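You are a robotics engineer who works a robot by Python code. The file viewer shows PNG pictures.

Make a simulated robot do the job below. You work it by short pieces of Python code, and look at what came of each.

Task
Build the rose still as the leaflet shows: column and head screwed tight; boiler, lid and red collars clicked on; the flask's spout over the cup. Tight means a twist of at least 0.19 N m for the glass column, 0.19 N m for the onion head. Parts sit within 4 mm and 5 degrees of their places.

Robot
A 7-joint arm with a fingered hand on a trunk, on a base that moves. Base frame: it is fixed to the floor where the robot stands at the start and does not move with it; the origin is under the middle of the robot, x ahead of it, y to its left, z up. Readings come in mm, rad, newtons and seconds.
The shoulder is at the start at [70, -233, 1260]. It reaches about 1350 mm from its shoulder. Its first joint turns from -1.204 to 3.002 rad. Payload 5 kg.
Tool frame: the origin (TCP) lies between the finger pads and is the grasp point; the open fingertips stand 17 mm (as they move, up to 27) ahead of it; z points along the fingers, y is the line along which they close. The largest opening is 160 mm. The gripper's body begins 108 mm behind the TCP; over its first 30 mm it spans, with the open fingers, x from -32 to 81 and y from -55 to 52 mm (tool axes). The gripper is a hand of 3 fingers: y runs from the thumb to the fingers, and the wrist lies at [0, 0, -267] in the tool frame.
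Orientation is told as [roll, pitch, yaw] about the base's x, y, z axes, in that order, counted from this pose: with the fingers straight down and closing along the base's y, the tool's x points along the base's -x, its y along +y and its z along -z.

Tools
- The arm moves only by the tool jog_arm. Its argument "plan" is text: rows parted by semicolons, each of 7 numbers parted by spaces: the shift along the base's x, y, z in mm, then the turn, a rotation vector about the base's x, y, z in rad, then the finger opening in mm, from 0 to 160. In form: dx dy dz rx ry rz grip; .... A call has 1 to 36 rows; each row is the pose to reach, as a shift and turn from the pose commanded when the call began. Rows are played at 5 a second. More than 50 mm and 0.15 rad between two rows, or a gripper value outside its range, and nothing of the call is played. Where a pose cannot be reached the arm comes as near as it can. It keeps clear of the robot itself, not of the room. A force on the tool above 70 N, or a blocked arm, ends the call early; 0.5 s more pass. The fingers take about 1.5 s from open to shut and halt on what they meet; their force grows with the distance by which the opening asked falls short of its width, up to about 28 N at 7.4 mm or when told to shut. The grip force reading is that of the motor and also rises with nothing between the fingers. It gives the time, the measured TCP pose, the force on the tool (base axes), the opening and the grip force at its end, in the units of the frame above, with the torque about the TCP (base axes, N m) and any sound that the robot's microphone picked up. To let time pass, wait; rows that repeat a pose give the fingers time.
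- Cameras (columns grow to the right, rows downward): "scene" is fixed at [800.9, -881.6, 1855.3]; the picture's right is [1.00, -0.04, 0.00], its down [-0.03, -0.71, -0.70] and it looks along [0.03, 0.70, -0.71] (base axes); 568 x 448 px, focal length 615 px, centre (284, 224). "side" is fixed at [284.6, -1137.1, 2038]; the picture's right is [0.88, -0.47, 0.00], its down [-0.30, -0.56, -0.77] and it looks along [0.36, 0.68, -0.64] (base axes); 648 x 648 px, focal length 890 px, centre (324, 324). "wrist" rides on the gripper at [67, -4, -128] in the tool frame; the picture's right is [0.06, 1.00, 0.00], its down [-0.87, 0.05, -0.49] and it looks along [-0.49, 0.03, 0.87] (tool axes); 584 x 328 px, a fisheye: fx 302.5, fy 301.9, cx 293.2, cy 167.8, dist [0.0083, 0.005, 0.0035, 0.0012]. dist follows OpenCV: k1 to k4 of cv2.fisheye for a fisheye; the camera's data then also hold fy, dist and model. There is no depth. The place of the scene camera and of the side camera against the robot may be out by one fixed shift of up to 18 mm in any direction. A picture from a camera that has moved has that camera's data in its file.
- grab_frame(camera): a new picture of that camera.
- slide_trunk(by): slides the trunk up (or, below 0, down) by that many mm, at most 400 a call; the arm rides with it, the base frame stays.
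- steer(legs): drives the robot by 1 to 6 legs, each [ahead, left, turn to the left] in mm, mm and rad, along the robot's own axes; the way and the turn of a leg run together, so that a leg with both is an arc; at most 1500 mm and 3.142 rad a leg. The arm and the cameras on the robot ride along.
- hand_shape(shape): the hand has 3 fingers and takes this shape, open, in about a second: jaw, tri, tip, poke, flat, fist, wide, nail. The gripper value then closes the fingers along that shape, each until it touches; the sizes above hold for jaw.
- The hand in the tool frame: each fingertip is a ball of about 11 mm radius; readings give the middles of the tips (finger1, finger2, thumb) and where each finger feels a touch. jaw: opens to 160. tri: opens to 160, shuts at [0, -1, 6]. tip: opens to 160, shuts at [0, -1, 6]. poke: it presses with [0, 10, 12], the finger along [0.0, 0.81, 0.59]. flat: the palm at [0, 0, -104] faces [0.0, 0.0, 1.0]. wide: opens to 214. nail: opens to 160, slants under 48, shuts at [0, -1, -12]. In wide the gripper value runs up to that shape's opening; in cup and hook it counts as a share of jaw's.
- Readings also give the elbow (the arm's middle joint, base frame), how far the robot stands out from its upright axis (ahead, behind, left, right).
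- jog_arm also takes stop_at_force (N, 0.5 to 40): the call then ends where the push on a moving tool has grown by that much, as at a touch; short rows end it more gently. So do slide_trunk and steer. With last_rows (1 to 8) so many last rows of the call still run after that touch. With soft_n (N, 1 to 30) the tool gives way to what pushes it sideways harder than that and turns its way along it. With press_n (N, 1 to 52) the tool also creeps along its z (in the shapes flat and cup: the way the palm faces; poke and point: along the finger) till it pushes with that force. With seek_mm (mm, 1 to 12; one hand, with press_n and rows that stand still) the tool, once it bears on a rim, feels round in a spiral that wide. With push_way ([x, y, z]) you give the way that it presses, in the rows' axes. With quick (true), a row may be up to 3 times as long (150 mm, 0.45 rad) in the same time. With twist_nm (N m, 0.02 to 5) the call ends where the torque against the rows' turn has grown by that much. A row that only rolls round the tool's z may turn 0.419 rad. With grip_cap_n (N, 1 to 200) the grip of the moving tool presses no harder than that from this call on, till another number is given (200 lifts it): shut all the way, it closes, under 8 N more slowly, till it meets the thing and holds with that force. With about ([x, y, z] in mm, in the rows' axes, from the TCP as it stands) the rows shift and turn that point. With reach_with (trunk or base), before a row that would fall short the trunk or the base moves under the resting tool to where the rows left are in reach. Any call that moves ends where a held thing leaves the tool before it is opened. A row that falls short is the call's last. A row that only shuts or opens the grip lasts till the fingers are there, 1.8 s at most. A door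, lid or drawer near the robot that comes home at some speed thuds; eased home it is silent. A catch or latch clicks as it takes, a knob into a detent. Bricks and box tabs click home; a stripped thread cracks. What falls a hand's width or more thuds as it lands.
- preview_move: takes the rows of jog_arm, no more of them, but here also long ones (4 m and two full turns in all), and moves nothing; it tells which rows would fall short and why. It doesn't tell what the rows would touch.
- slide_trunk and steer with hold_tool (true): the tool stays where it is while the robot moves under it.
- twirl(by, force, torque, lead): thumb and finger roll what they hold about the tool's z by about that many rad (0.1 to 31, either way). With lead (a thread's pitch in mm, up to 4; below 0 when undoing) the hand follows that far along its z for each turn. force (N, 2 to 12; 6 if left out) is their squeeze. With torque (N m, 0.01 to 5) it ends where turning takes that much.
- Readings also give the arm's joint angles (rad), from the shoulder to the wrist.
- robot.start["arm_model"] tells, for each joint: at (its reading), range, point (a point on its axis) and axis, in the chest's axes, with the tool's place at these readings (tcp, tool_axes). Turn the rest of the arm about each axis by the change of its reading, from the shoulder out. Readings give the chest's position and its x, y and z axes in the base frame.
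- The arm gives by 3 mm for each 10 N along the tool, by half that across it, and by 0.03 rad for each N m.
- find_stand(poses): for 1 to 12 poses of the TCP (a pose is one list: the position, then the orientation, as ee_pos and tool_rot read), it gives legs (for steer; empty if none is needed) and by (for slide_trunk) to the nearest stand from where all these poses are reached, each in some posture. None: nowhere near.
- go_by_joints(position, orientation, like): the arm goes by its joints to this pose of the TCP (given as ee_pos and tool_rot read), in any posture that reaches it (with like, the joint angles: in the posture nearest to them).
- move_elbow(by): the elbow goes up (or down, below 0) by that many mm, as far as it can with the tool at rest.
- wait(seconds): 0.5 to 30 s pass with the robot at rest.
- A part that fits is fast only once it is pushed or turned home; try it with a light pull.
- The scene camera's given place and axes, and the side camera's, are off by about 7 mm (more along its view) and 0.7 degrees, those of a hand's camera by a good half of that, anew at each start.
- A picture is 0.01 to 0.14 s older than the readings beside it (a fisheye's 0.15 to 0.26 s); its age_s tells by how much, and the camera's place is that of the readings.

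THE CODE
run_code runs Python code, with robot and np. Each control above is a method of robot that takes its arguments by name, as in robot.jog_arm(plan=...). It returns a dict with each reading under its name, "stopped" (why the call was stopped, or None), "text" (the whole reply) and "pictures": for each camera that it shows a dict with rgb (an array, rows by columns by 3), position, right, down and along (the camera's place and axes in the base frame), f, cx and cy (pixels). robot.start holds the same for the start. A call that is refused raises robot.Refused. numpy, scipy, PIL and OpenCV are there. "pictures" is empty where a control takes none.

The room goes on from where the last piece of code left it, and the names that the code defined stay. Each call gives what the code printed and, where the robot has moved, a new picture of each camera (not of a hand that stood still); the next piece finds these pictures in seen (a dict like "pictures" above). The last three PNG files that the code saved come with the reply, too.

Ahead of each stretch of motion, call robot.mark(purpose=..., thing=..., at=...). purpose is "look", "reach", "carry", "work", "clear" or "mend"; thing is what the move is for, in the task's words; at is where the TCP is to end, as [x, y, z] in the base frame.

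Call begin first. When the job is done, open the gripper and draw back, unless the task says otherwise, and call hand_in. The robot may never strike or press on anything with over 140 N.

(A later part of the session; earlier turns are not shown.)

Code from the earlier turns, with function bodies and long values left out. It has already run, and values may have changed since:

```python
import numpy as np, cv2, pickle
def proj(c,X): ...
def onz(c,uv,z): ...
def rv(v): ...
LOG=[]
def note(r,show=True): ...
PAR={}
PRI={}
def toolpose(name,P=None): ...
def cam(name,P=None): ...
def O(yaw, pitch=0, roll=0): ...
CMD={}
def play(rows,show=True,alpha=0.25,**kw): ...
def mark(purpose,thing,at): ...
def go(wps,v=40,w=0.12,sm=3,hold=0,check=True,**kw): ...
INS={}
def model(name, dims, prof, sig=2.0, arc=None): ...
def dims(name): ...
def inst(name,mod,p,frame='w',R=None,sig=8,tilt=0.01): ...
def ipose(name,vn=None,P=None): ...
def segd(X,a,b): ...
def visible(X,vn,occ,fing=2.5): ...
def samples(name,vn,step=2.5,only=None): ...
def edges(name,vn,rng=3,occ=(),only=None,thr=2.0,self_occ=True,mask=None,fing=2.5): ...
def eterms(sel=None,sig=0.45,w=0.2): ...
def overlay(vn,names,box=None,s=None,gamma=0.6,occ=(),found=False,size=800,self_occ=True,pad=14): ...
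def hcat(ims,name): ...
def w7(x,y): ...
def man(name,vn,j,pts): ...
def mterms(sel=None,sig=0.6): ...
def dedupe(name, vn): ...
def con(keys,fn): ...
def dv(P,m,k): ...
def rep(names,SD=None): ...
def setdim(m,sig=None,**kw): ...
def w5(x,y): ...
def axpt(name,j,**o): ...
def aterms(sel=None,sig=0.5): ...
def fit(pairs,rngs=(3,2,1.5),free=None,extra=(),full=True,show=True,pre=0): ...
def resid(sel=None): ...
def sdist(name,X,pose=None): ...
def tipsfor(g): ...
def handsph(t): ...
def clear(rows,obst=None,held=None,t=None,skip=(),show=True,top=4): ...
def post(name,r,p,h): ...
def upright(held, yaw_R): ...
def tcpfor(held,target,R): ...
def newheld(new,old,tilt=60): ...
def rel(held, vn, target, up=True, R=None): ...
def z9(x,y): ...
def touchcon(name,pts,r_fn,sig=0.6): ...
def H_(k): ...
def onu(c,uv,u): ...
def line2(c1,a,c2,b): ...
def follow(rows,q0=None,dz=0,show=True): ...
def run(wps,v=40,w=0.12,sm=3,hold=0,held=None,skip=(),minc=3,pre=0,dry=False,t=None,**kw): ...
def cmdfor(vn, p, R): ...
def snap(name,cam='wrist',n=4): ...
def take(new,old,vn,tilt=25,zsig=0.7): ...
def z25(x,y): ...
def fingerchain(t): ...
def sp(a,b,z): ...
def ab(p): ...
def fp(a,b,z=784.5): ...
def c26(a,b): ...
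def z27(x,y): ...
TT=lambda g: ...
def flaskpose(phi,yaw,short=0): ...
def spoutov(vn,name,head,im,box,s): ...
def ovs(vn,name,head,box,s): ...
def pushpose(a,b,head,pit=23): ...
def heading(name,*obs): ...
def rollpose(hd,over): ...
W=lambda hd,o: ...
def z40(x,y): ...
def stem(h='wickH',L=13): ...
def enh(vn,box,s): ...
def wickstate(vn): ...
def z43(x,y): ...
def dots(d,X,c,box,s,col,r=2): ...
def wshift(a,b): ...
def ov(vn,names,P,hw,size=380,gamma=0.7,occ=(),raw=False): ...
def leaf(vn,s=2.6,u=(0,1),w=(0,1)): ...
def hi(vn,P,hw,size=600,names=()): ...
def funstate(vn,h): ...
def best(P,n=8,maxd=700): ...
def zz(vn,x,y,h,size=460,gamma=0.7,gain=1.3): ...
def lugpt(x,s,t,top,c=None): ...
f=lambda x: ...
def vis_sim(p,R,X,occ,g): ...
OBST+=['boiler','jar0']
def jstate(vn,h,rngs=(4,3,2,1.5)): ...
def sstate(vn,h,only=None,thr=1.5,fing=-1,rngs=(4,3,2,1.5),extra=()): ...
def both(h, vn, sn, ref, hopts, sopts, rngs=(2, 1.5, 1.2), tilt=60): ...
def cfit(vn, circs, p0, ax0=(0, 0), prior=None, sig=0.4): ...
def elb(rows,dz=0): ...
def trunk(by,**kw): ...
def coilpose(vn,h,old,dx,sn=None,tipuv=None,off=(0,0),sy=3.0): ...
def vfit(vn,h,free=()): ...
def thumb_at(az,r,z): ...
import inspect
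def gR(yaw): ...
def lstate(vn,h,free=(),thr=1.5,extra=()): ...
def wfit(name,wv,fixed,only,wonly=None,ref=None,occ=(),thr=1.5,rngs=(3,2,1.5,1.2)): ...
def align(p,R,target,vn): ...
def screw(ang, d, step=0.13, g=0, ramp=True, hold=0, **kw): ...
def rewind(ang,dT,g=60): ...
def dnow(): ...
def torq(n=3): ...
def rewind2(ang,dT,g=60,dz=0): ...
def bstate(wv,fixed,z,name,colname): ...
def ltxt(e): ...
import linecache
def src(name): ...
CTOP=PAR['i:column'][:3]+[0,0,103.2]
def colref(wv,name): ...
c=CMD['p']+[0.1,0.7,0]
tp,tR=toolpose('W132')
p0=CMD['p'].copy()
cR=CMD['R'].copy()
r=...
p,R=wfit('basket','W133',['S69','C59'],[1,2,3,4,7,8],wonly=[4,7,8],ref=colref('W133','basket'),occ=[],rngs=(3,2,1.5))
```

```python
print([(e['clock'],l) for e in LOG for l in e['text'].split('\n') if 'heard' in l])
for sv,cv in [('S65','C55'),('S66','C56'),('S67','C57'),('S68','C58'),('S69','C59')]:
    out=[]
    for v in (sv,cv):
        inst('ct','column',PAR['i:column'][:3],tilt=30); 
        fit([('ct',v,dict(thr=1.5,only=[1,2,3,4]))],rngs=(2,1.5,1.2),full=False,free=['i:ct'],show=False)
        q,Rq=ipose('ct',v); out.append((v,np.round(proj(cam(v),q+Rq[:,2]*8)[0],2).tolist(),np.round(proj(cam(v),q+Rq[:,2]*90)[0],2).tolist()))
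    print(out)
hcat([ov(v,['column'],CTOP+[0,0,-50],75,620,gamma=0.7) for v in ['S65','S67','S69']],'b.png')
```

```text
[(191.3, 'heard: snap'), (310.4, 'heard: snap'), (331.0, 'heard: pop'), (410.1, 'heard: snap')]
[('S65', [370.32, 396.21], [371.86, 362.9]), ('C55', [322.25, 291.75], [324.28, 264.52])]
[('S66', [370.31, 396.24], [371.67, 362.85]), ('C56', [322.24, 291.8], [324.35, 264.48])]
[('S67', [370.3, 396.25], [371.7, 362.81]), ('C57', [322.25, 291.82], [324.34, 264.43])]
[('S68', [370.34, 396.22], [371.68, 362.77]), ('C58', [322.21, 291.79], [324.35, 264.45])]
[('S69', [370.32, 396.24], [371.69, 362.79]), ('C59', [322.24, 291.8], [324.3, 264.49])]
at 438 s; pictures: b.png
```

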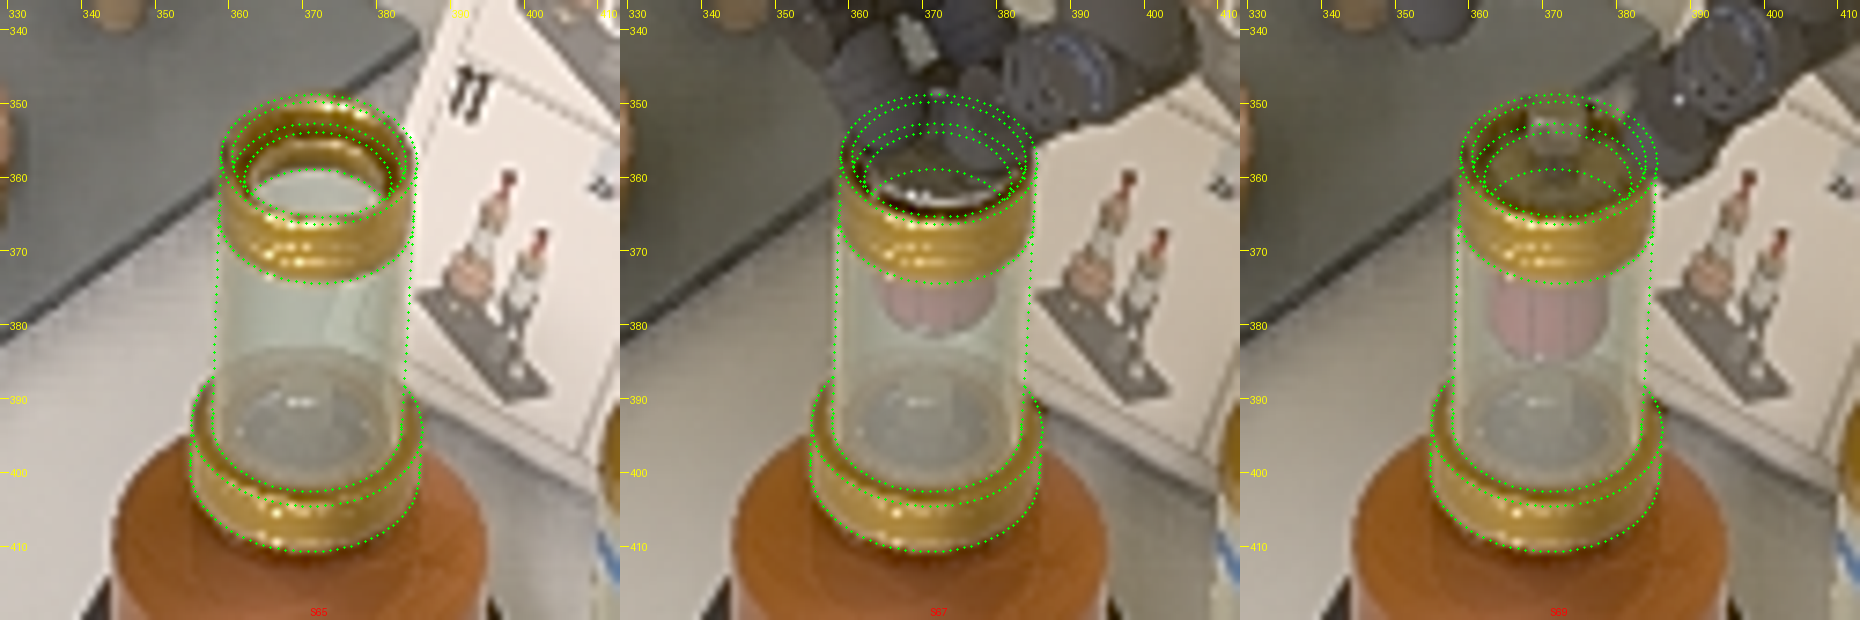

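```python
OBST.append('basket') if 'basket' not in OBST else None
INS['ring1']['mod']='gasket2'
G1=PAR['i:ring1'][:3].copy(); Rg=O(42)@rv([0.005,0,0])
p0=CMD['p'].copy()
mark('reach','second gasket',G1.tolist())
wps=[(p0+[-8,25,6],None,50,20),(np.array([830,100,1010.]),O(22),80),(G1+[35,-75,115],O(38),120)]
r=run(wps,skip=('basket','sieve'),minc=3,grip_cap_n=200)
r=note(robot.hand_shape(shape='nail')); CMD['g']=160
r=run([(G1+[8,-18,85],Rg,80,20),(G1+[0,0,42],Rg,46,14)],hold=4,skip=('ring1',))
print(r['fingertips'])
snap('W134','wrist')
fit([('ring1','W134',dict(thr=2,fing=0))],rngs=(6,4,3,2,1.5),full=False,free=['v:W134'],show=False); print(PAR['v:W134']); resid(lambda a,b:b=='W134')
hcat([ov('W134',['ring1'],G1,45,800,gamma=0.6)],'a.png')
```

```text
clear: [('column', (23.0, 'thc', 3)), ('lid', (65.7, 'thc', 0)), ('coil', (69.1, 'thb', 0)), ('jar', (70.1, 'thc', 0))]
joint margin (0.25, 5, 0) err 0.0 q [ 1.4  0.1 -2.   1.6 -1.2 -0.2  1.2] shelf (75, 14)
t 442.1 pos [701.2, 441.6, 875.5] rot [0.002, 0.005, 0.662] F [0.6, -0.4, 0.0] T [0.0, -0.01, 0.02] w 119.3 gf 0.0  
    joints allow a turn about the tool's z of: [1.92, -4.538]
    meas-cmd [ 0.8  0.3 -0.7] [-1.  5. -1.] q [1.299, 0.091, -1.892, 1.574, -1.225, -0.271, 1.173] elbow uvz [ 799. -232. 1385.]
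t 443.0 pos [700.9, 441.8, 875.5] rot [0.004, 0.004, 0.662] F [0.6, -0.4, -0.9] T [-0.01, 0.01, 0.03] w 159.2 gf 0.1  
clear: [('floor', (23.0, 'f1c', 8)), ('wallL', (28.8, 'f2a', 12)), ('wickholder', (37.1, 'thc', 7)), ('col1', (71.8, 'thc', 3))]
joint margin (0.29, 5, 7) err 0.0 q [ 1.2 -0.1 -1.9  1.3 -1.2 -0.3  1. ] shelf (87, 0)
t 446.8 pos [665.5, 514.9, 801.5] rot [-0.002, 0.002, 0.732] F [0.3, 0.0, 0.0] T [0.01, -0.01, 0.0] w 47.6 gf 0.0  
    mean force: [-0.16, 0.0, -0.16] | joints allow a turn about the tool's z of: [2.094, -4.363]
    meas-cmd [ 0.1 -1.4 -1.7] [ 1.  3. -1.] q [1.208, -0.079, -1.944, 1.328, -1.157, -0.272, 1.04] elbow uvz [ 773. -136. 1340.]
[[15.5, 33.3, -11.5], [-16.0, 32.6, -12.1], [0.3, -36.0, -13.2]]
[ 0.2  0.4 -0.3  0.1 -0.  -0. ]
ring1/W134 n158/245 0.21;
at 447 s; pictures: scene, wrist, side, a.png
```

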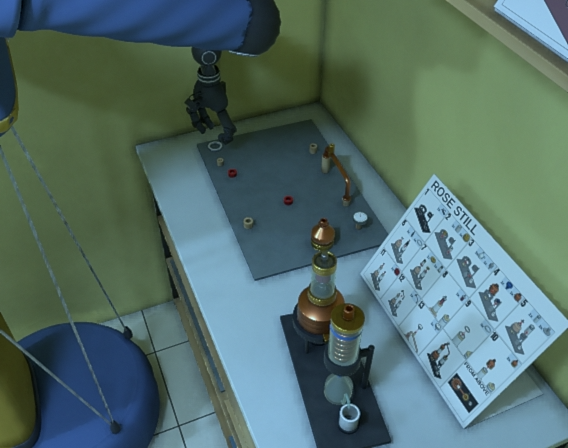

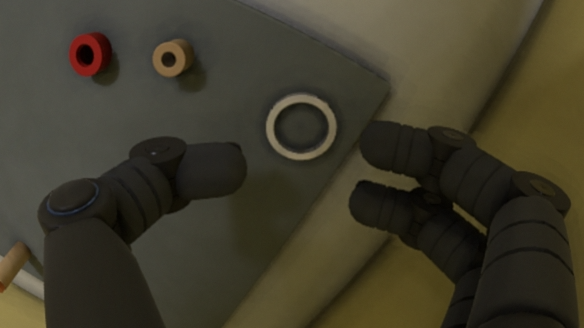

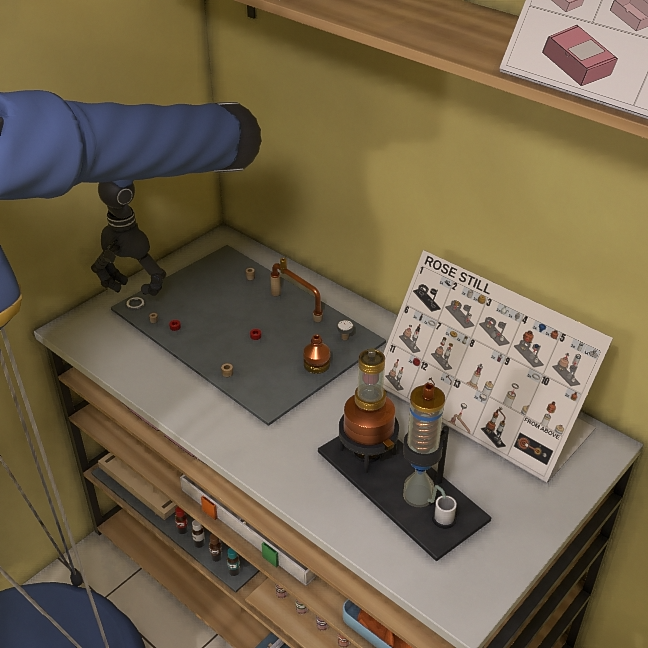

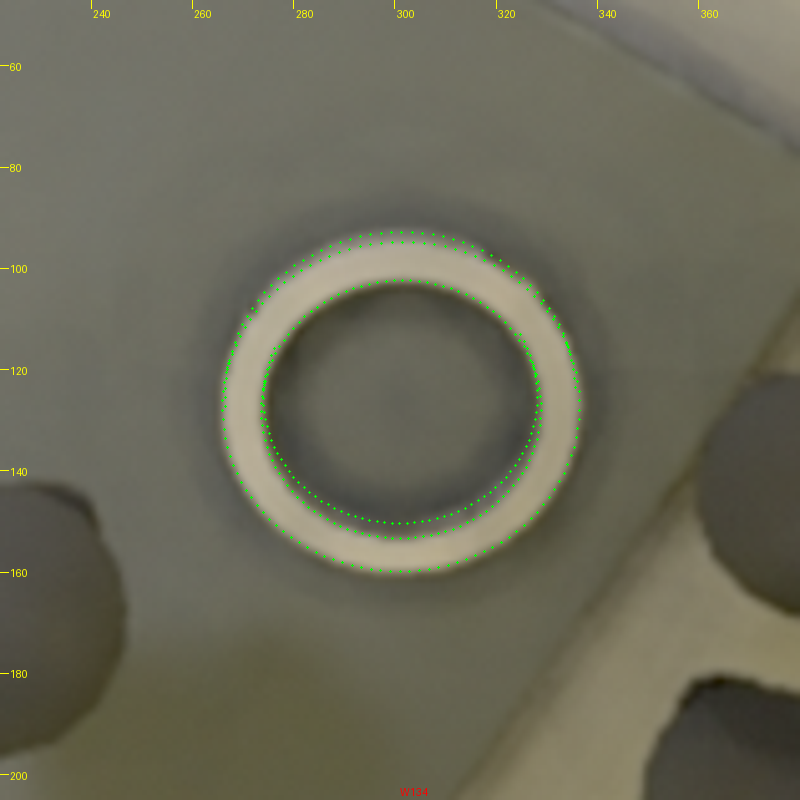

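```python
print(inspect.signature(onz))
zz('W134',320,170,90,800,gamma=0.6).save('a.png')
tp,tR=toolpose('W134')
for uv in [(371,122),(345,158),(309,205),(388,92)]:
    X=np.ravel(onz(cam('W134'),uv,761.2)); print(uv,(tR.T@(X-G1)).round(1))
```

```text
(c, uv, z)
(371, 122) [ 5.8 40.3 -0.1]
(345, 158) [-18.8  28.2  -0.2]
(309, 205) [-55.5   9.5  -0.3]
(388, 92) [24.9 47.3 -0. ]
at 447 s; pictures: a.png
```

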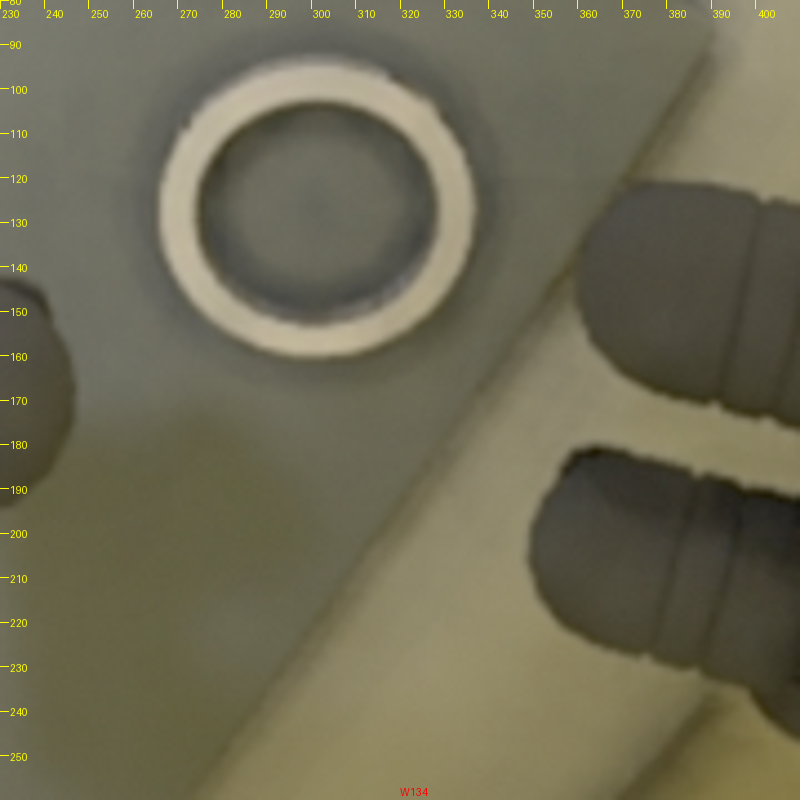

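```python
Rg2=O(32)@rv([-0.015,0,0]); pg=G1+[0,0,0.5]-Rg2@np.array([0,-0.5,0]); pc,Rc=cmdfor('W134',pg,Rg2)
r=go([(pc+[0,0,7],Rc,38,16)],sm=2,check=False)
r=play([(pc+[0,0,z],Rc,38) for z in (4,2,0.5,-1,-2,-3,-4,-5)],stop_at_force=3); print(r['fingertips'],pg)
snap('W135','wrist')
fit([('ring1','W135',dict(thr=2,fing=0))],rngs=(4,3,2,1.5),full=False,free=['v:W135'],show=False); tp,tR=toolpose('W135'); print('ring in tool',tR.T@(G1-tp),tp)
ov('W135',['ring1'],G1,40,800,gamma=0.6).save('a.png')
```

```text
t 448.1 pos [665.0, 517.2, 768.7] rot [0.013, 0.002, 0.563] F [-0.3, -0.1, -0.5] T [0.02, 0.01, 0.01] w 37.3 gf 0.0  
    joints allow a turn about the tool's z of: [2.094, -4.538]
    meas-cmd [ 0.6 -0.3 -2.5] [-2.  6.  4.] q [1.148, -0.075, -1.925, 1.272, -1.131, -0.309, 1.143] elbow uvz [ 758. -140. 1309.]
t 450.5 pos [665.8, 517.7, 760.0] rot [0.013, 0.001, 0.563] F [-0.3, 0.4, 0.5] T [-0.02, -0.03, 0.04] w 37.2 gf 0.1 STOP: stopped in row 8: the force on the tool changed by as much as was asked; the commanded pose now lies on the row's line, as far along as the tool got
    touch: [-, -, [-0.7, -31.3, -0.8]] | joints allow a turn about the tool's z of: [2.269, -4.538] | stopped in row 8: the force on the tool changed by as much as was asked; the commanded pose now lies on the row's line, as far along as the tool got
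    meas-cmd [1.4 0.2 0.8] [-2.  5.  4.] q [1.143, -0.082, -1.944, 1.253, -1.11, -0.302, 1.134] elbow uvz [ 759. -136. 1303.]
[[14.8, 28.8, -11.7], [-14.9, 29.8, -12.4], [-0.1, -31.7, -12.5]] [665.1 516.7 761.7]
ring in tool [ 0.3 -0.5 -3.1] [665.3 516.9 758.1]
at 451 s; pictures: scene, wrist, side, a.png
```

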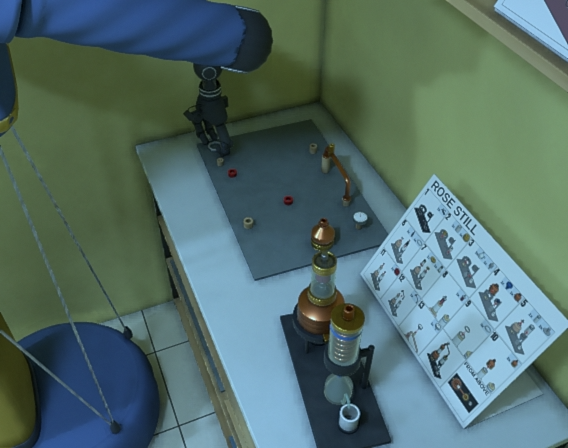

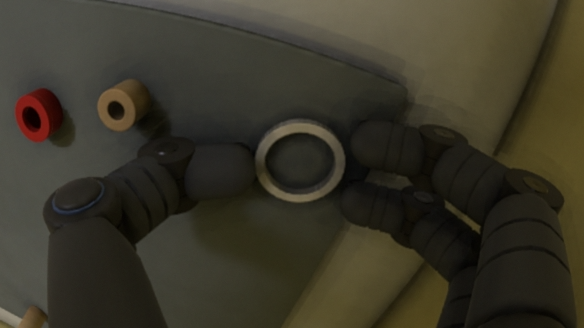

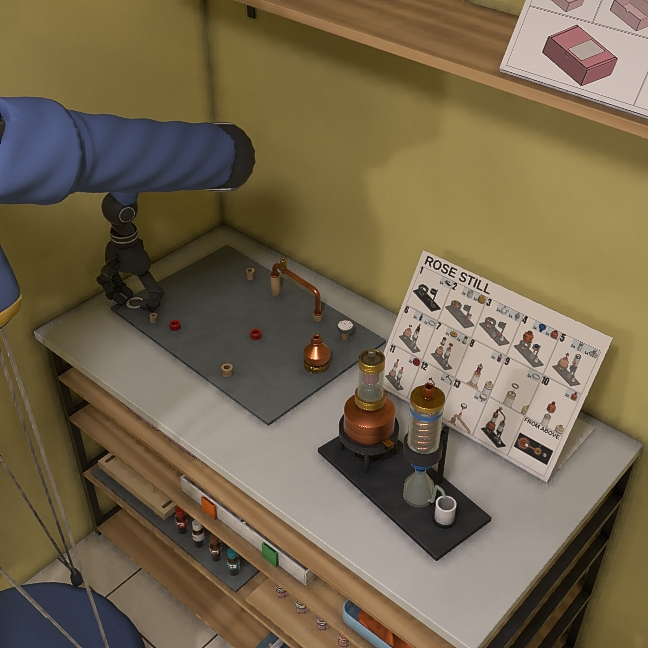

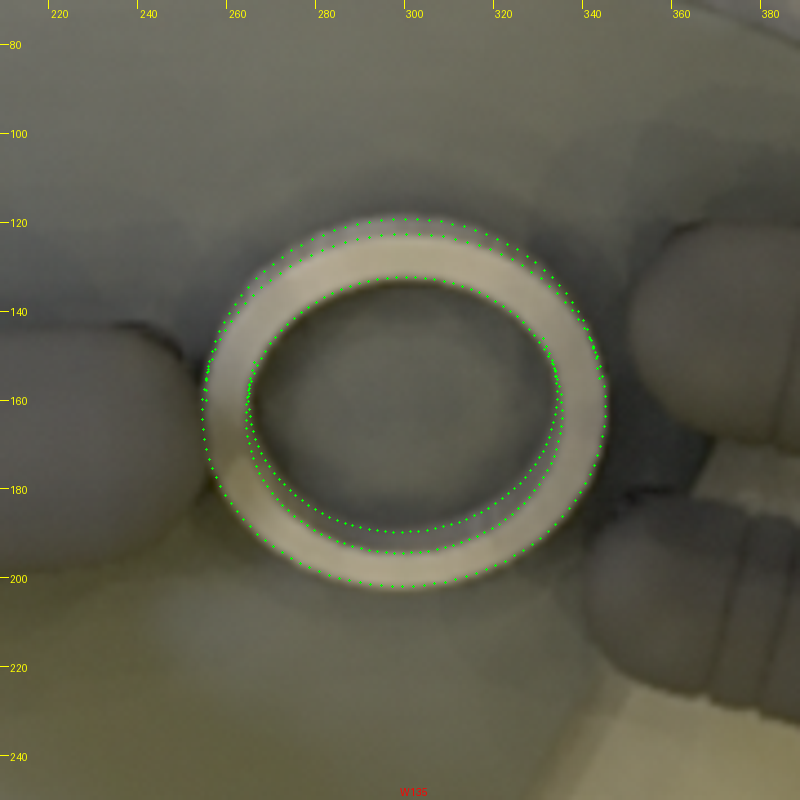

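```python
model('gasket3',dict(r=20.25,h=3.9,ri=15.78),'[(ri,0),(r,0),(r,h),(ri,h),(ri,0)]',sig=0.3)
mark('work','second gasket',CMD['p'].tolist())
p1=CMD['p']+tR@np.array([-0.9,0,0]); R1=CMD['R']@rv([0.008,0,0])
r=play([(p1,R1,38)]*3,press_n=3); print(r['fingertips'])
r=play([(CMD['p'],CMD['R'],0)]*4,press_n=3,grip_cap_n=5); print(r['fingertips'])
snap('W136','wrist')
mark('carry','second gasket',(CTOP+[0,0,1]).tolist())
r=go([(CMD['p']+[0,0,30],CMD['R'],0,8)],check=False); print(r['fingertips'])
snap('W137','wrist')
tp,tR=toolpose('W136')
inst('g2H','gasket3',[-0.5,0,-1.0],frame='t',R=tR.T,tilt=60); PRI['i:g2H'][1][:3]=[3,3,1.5]
for v in ['W136','W137']:
    fit([('g2H',v,dict(thr=2,fing=-2))],rngs=(4,3,2,1.5),full=False,free=['i:g2H'],show=False); print(v,PAR['i:g2H']); resid(lambda a,b:b==v)
P,Rq=ipose('g2H','W137')
ov('W137',['g2H'],P,38,800,gamma=0.6).save('a.png')
```

```text
t 451.3 pos [666.2, 517.1, 758.1] rot [0.013, 0.001, 0.563] F [-1.3, -0.5, 2.1] T [-0.03, -0.04, -0.03] w 37.2 gf 0.0  
    mean force: [-0.75, 0.49, 2.27] | touch: [-, [-14.9, 22.5, -0.9], [0.5, -30.7, -2.0]] | joints allow a turn about the tool's z of: [2.269, -4.538]
    meas-cmd [-0.4 -1.1 -1.9] [ 7.  4. -0.] q [1.143, -0.082, -1.944, 1.251, -1.11, -0.302, 1.133] elbow uvz [ 757. -133. 1306.]
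[[14.8, 28.8, -11.7], [-14.9, 29.8, -12.4], [-0.1, -31.7, -12.5]]
t 452.3 pos [666.5, 517.6, 758.0] rot [0.009, -0.006, 0.563] F [-1.4, 1.0, 2.5] T [-0.01, -0.01, -0.01] w 29.9 gf 5.1  
    mean force: [-0.66, 0.29, 3.14] | touch: [[12.1, 19.1, -2.0], [-9.2, 17.3, -3.1], [1.6, -18.5, -6.9]] | joints allow a turn about the tool's z of: [2.269, -4.538]
    meas-cmd [ 0.3  0.5 -0.1] [ 0. -8. -0.] q [1.145, -0.084, -1.946, 1.253, -1.11, -0.309, 1.136] elbow uvz [ 759. -136. 1307.]
[[14.7, 24.2, -11.5], [-14.4, 24.4, -12.1], [0.2, -27.4, -13.9]]
t 453.9 pos [665.7, 517.6, 788.1] rot [0.01, -0.007, 0.564] F [-0.1, -0.1, -0.8] T [0.01, 0.01, 0.01] w 29.0 gf 5.3  
    touch: [[10.0, 18.4, -2.2], [-8.7, 16.8, -2.7], [1.8, -19.3, -3.0]] | joints allow a turn about the tool's z of: [2.094, -4.538]
    meas-cmd [-0.8  0.   0.1] [ 1. -0.  1.] q [1.173, -0.07, -1.918, 1.309, -1.152, -0.311, 1.173] elbow uvz [ 771. -142. 1317.]
[[14.7, 24.2, -11.5], [-14.6, 23.4, -11.9], [0.1, -27.0, -13.3]]
W136 [  0.2   1.1  -1.3 -11.1   8.5]
g2H/W136 n231/287 0.35; 
W137 [ 1.   0.4 -1.8  9.  34.7]
g2H/W137 n226/283 0.57;
at 454 s; pictures: scene, wrist, side, a.png
```

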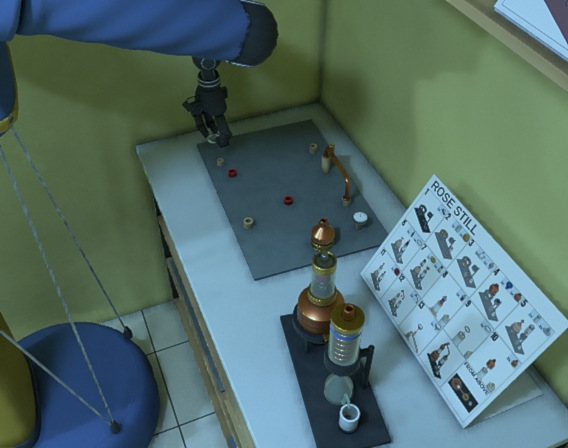

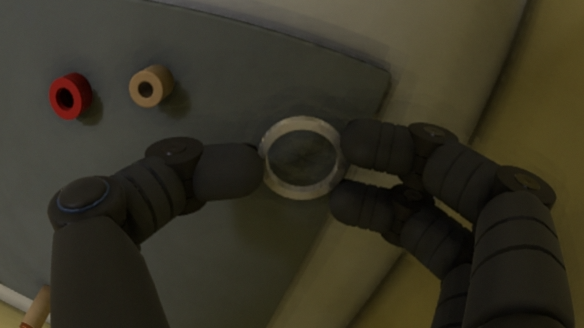

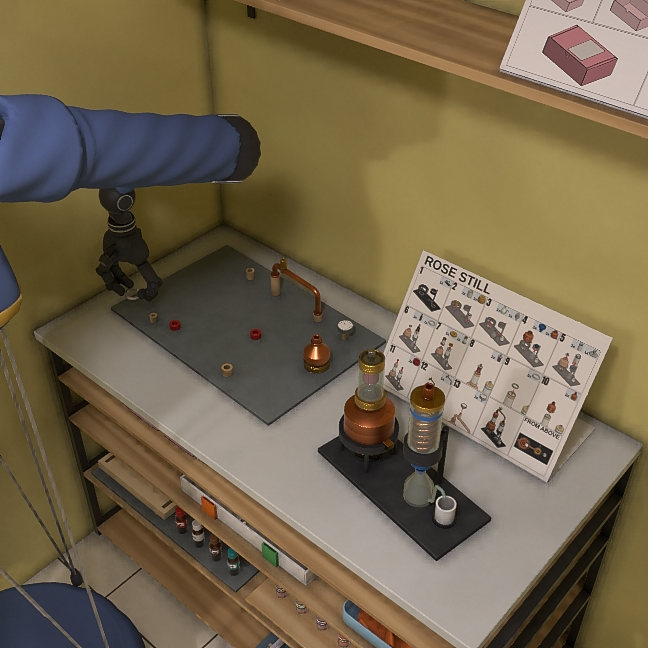

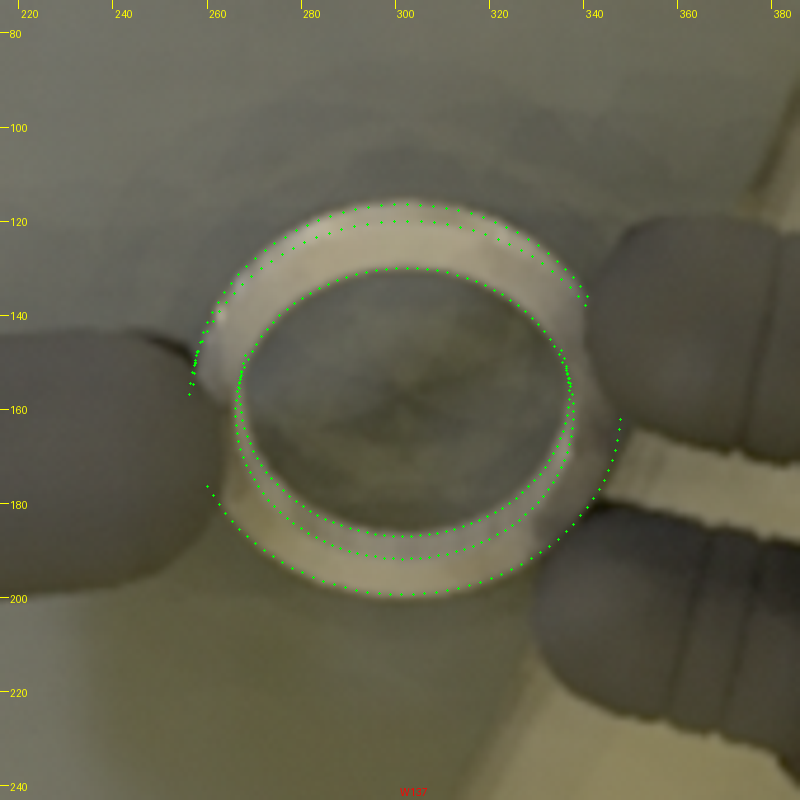

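```python
OBST.remove('ring1')
Rg=O(14)@rv([-0.008,0,0]); ph=tcpfor('g2H',CTOP+[0,0,6],Rg); print(ph)
p0=CMD['p'].copy()
wps=[(p0+[12,-25,70],None,0,30),(np.array([790,230,990]),O(22),0),(np.array([900,-85,1062]),Rg,0),(ph+[0,0,42],Rg,0),(ph,Rg,0,12)]
r=run(wps,hold=4,held='g2H',skip=('sieve','basket','column'))
snap('W138','wrist'); snap('S70','side',6); snap('C60','scene',6)
def gstate(vn,h,old):
    newheld(h,old,tilt=50); PRI['i:'+h][1][:3]=[2,2,0.6]; PRI['i:'+h][0][2]=-1.6
    fit([(h,vn,dict(thr=2,fing=-1)),('tripod',vn,dict(thr=1.0,only=[1,2],occ=['boiler',h,'jar','column'])),('boiler',vn,dict(thr=1.5,only=[2],occ=[h,'jar','column'])),('column',vn,dict(thr=1.5,only=[1,2,3,4,5,6],occ=[h],fing=0)),('lid',vn,dict(thr=1.5,only=[3,4],occ=['coil'],fing=1))],rngs=(4,3,2,1.5),full=False,free=['i:'+h,'v:'+vn],show=False)
    p,R=ipose(h,vn); print(vn,'in hand',PAR['i:'+h],'base-top',(p-CTOP).round(2).tolist(),'tilt',R[:2,2]*1000,PAR['v:'+vn],toolpose(vn)[0]); resid(lambda a,b:b==vn); return p,R
p,R=gstate('W138','g2H2','g2H')
inst('gW','gasket3',p,tilt=40); PAR['i:gW'][3:]=[-R[1,2]*1000,R[0,2]*1000]
hcat([ov('W138',['g2H2','column'],CTOP+[0,0,3],34,700),ov('S70',['gW'],CTOP+[0,0,3],34,600),ov('C60',['gW'],CTOP+[0,0,3],34,600)],'a.png')
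```

```text
[ 911.4 -141.  1009.9]
clear: [('floor', (22.8, 'f1b', 0)), ('floor*', (26.1, 'held', 0)), ('wallL', (34.1, 'f2a', 0)), ('wickholder', (34.2, 'thb', 0))]
joint margin (0.24, 5, 20) err 0.0 q [ 1.5  1.2 -1.9  1.9 -1.2 -0.1  0.8] shelf (69, 6)
t 460.6 pos [911.0, -140.2, 1009.8] rot [0.004, 0.002, 0.244] F [-0.7, 0.3, -0.5] T [0.0, 0.01, -0.01] w 28.9 gf 5.3  
    mean force: [0.02, -0.29, -0.14] | touch: [[8.8, 17.8, -2.5], [-8.4, 17.3, -1.5], [1.8, -19.9, -2.9]] | joints allow a turn about the tool's z of: [2.094, -3.84]
    meas-cmd [-0.4  0.8 -0.1] [-4.  1. -0.] q [1.611, 1.154, -2.021, 1.955, -1.178, -0.14, 0.881] elbow uvz [ 515. -717. 1542.]
W138 in hand [ 0.8  0.4 -1.6 18.3 39.4] base-top [0.94, 1.02, 3.87] tilt [ 39.3 -23.3] [ 0.7 -0.  -1.4  1.2  1.4 -2.3] [ 912.1 -140.  1008. ]
g2H2/W138 n218/266 0.58; tripod/W138 n49/97 0.51; boiler/W138 n78/80 0.43; column/W138 n208/275 0.58; lid/W138 n113/155 0.60;
at 461 s; pictures: scene, wrist, side, a.png
```

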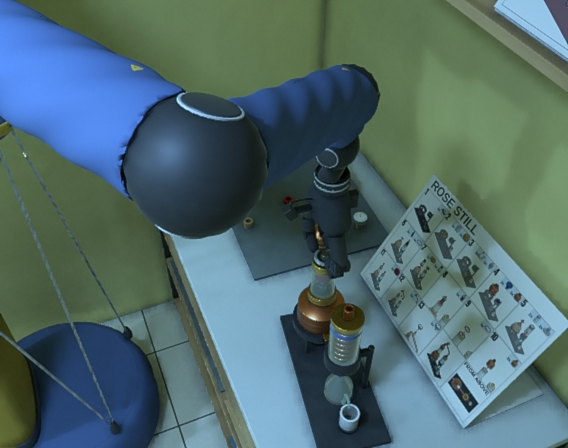

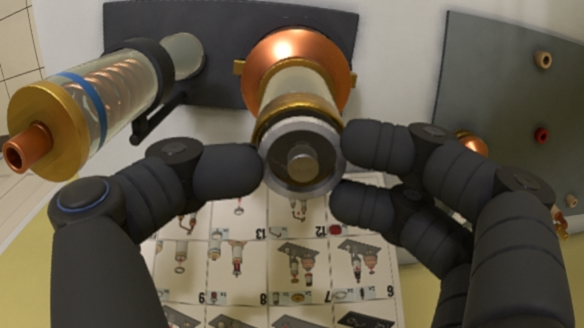

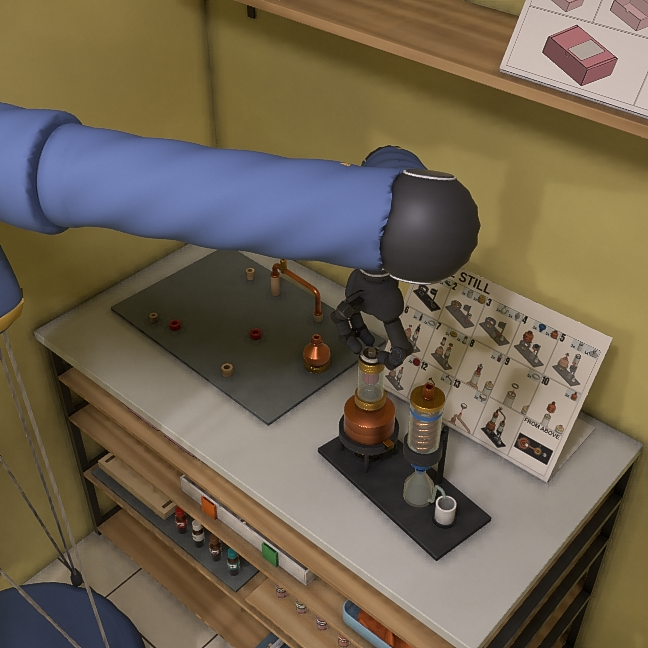

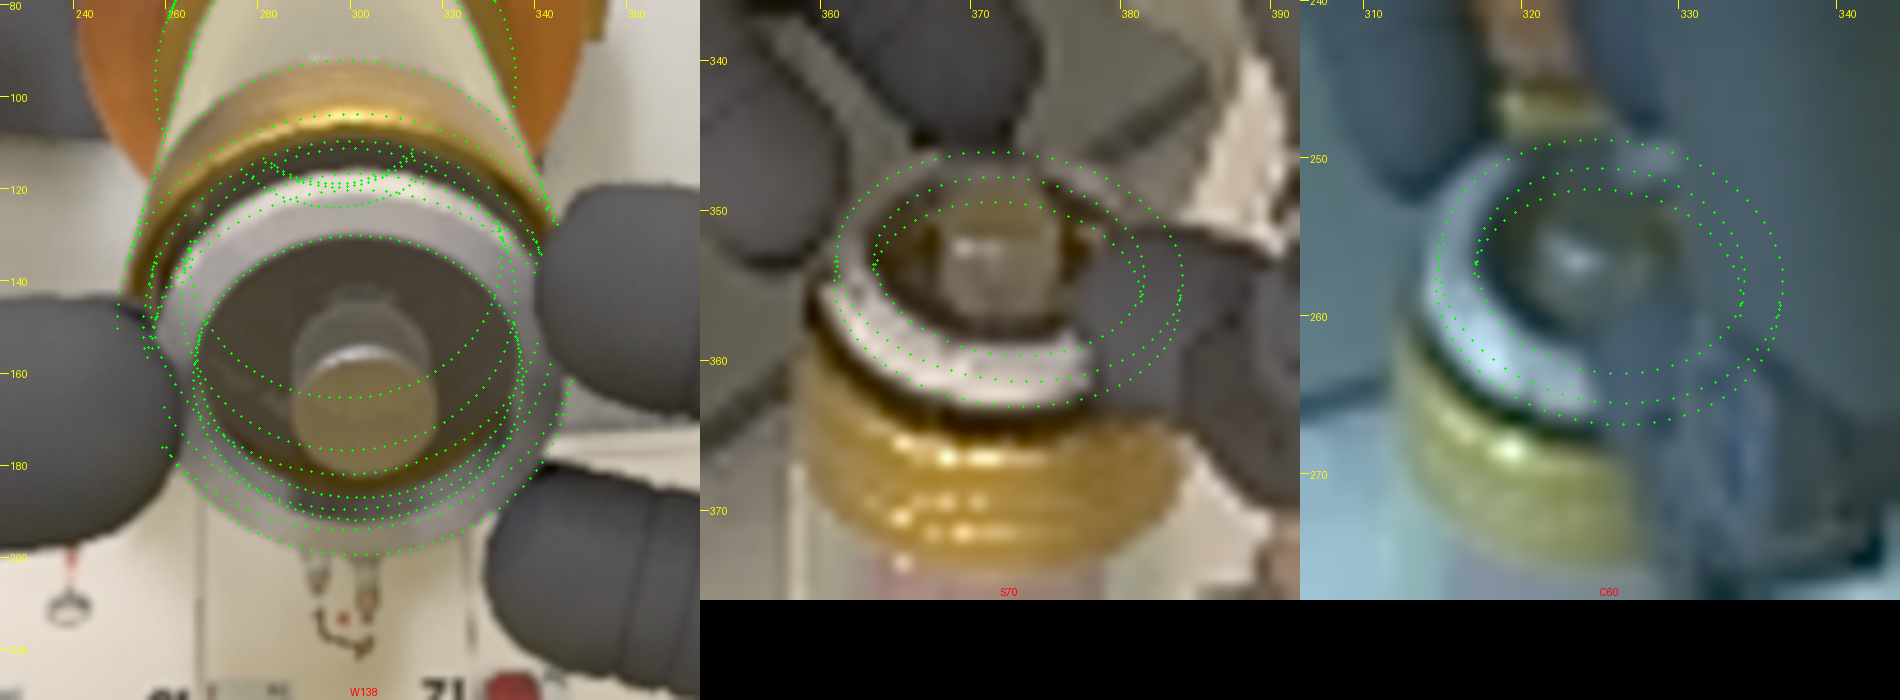

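```python
c=CMD['p']+[-0.3,-0.9,0]; cR=CMD['R'].copy()
r=go([(c+[0,0,-1],cR,0,2),(c+[0,0,-9],cR,0,1.5)],sm=1,check=False,stop_at_force=2)
snap('W139','wrist'); snap('S71','side',6); snap('C61','scene',6)
p,R=gstate('W139','g2H3','g2H2')
inst('gW','gasket3',p,tilt=40); PAR['i:gW'][3:]=[-R[1,2]*1000,R[0,2]*1000]
hcat([ov('W139',['g2H3','column'],CTOP+[0,0,3],34,700),ov('S71',['gW'],CTOP+[0,0,3],34,600),ov('C61',['gW'],CTOP+[0,0,3],34,600)],'a.png')
hcat([ov('W139',[],CTOP+[0,0,3],30,900)],'b.png')
```

```text
t 462.2 pos [909.7, -141.8, 1003.9] rot [0.004, 0.002, 0.244] F [-0.3, -0.4, -0.1] T [0.01, 0.0, 0.0] w 28.9 gf 5.1 STOP: stopped in row 6: the force on the tool changed by as much as was asked; the commanded pose now lies on the row's line, as far along as the tool got
    touch: [[8.7, 18.3, -2.3], [-8.6, 17.2, -1.2], [2.0, -20.1, -3.0]] | joints allow a turn about the tool's z of: [2.094, -3.84] | stopped in row 6: the force on the tool changed by as much as was asked; the commanded pose now lies on the row's line, as far along as the tool got
    meas-cmd [-1.4  0.1  3. ] [-4.  1. -0.] q [1.602, 1.154, -2.021, 1.95, -1.171, -0.143, 0.874] elbow uvz [ 520. -715. 1536.]
W139 in hand [ 0.6  0.3 -1.3 25.5 24.6] base-top [0.45, -0.55, -1.08] tilt [ 20.9 -27. ] [ 0.5  0.5 -0.5  1.4 -1.3  0.6] [ 911.5 -141.5 1003.3]
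g2H3/W139 n201/269 0.49; tripod/W139 n47/97 0.59; boiler/W139 n76/79 0.36; column/W139 n224/294 0.66; lid/W139 n107/151 0.62;
at 462 s; pictures: scene, wrist, side, a.png, b.png
```

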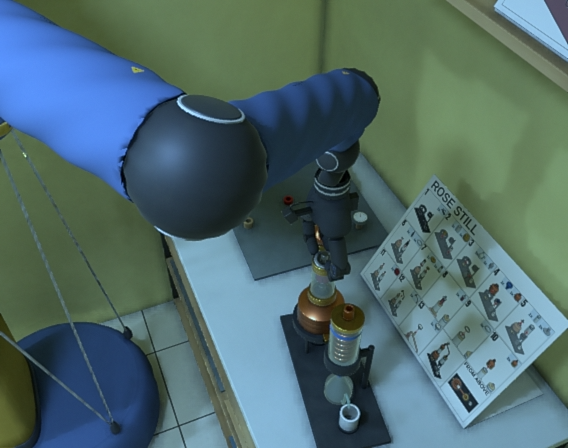

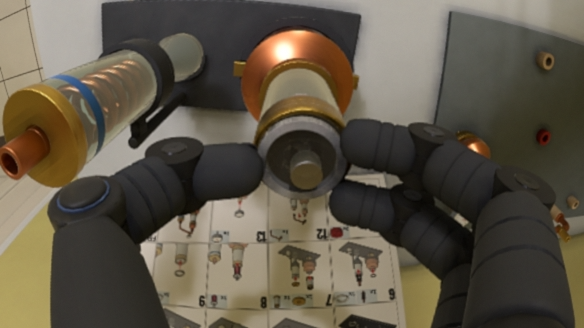

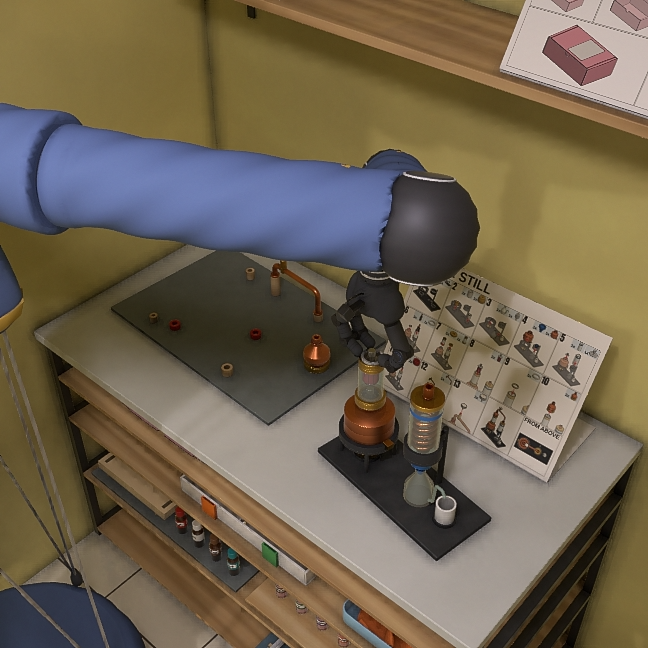

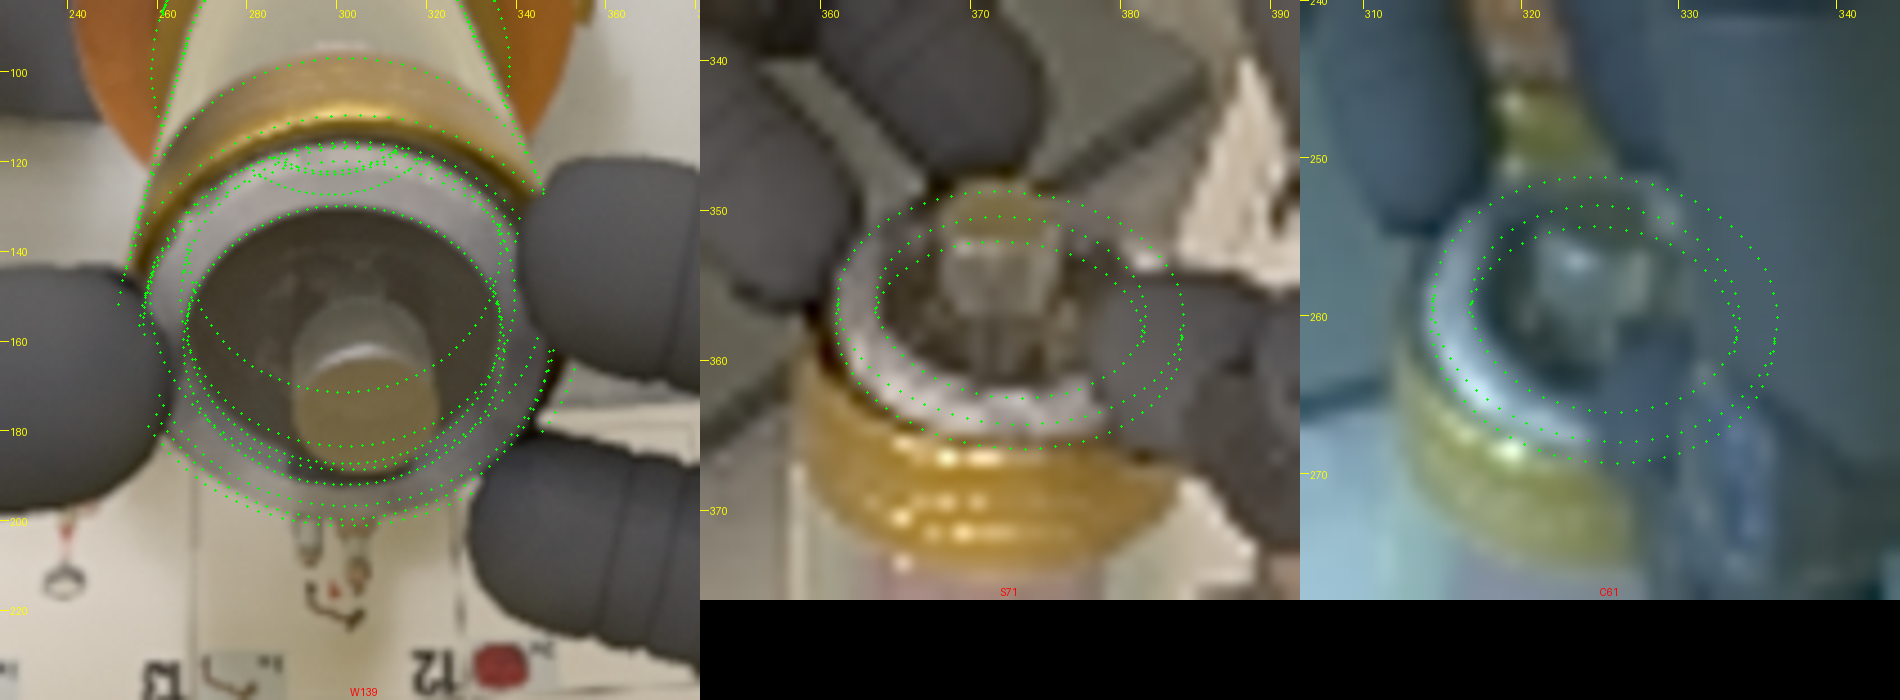

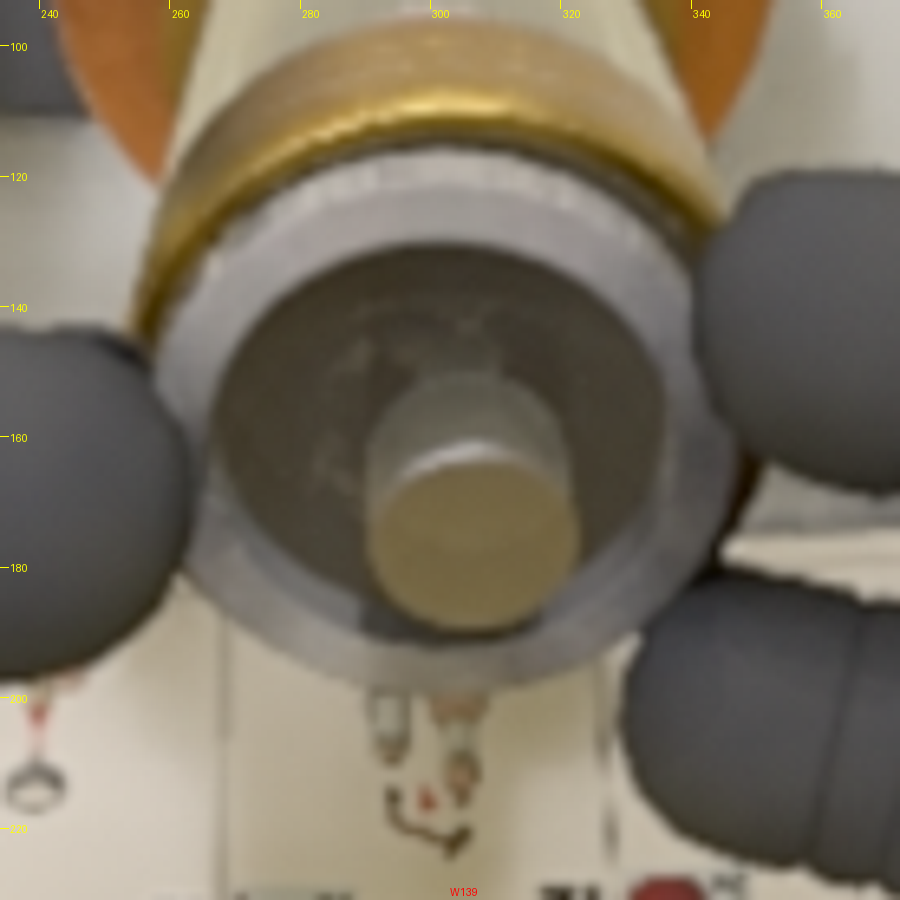

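```python
c=CMD['p']+[-0.1,0.55,-0.2]; cR=CMD['R'].copy()
r=play([(c,cR,0)]*3)
snap('W140','wrist'); p,R=gstate('W140','g2H4','g2H3')
hcat([ov('W140',[],CTOP+[0,0,3],30,800),ov('W140',['g2H4'],CTOP+[0,0,3],30,800)],'b.png')
```

```text
t 462.9 pos [909.4, -141.4, 1003.8] rot [0.004, 0.002, 0.244] F [0.6, -0.3, 0.7] T [0.0, -0.01, -0.04] w 28.9 gf 4.8  
    mean force: [0.6, -0.32, 0.86] | touch: [[9.7, 18.2, -2.1], [-9.7, 17.0, -2.5], [1.8, -19.5, -3.1]] | joints allow a turn about the tool's z of: [2.094, -3.84]
    meas-cmd [-0.2 -0.2  0.1] [0. 0. 0.] q [1.602, 1.154, -2.021, 1.95, -1.171, -0.143, 0.874] elbow uvz [ 520. -715. 1536.]
W140 in hand [ 0.5  0.3 -1.2 33.2 17.8] base-top [0.35, -0.22, -1.51] tilt [ 11.5 -32.1] [ 0.5  0.4 -0.6  1.1 -1.7  0.7] [ 911.2 -141.2 1003. ]
g2H4/W140 n200/274 0.49; tripod/W140 n46/98 0.53; boiler/W140 n78/79 0.40; column/W140 n223/296 0.68; lid/W140 n102/147 0.63;
at 463 s; pictures: scene, wrist, side, b.png
```

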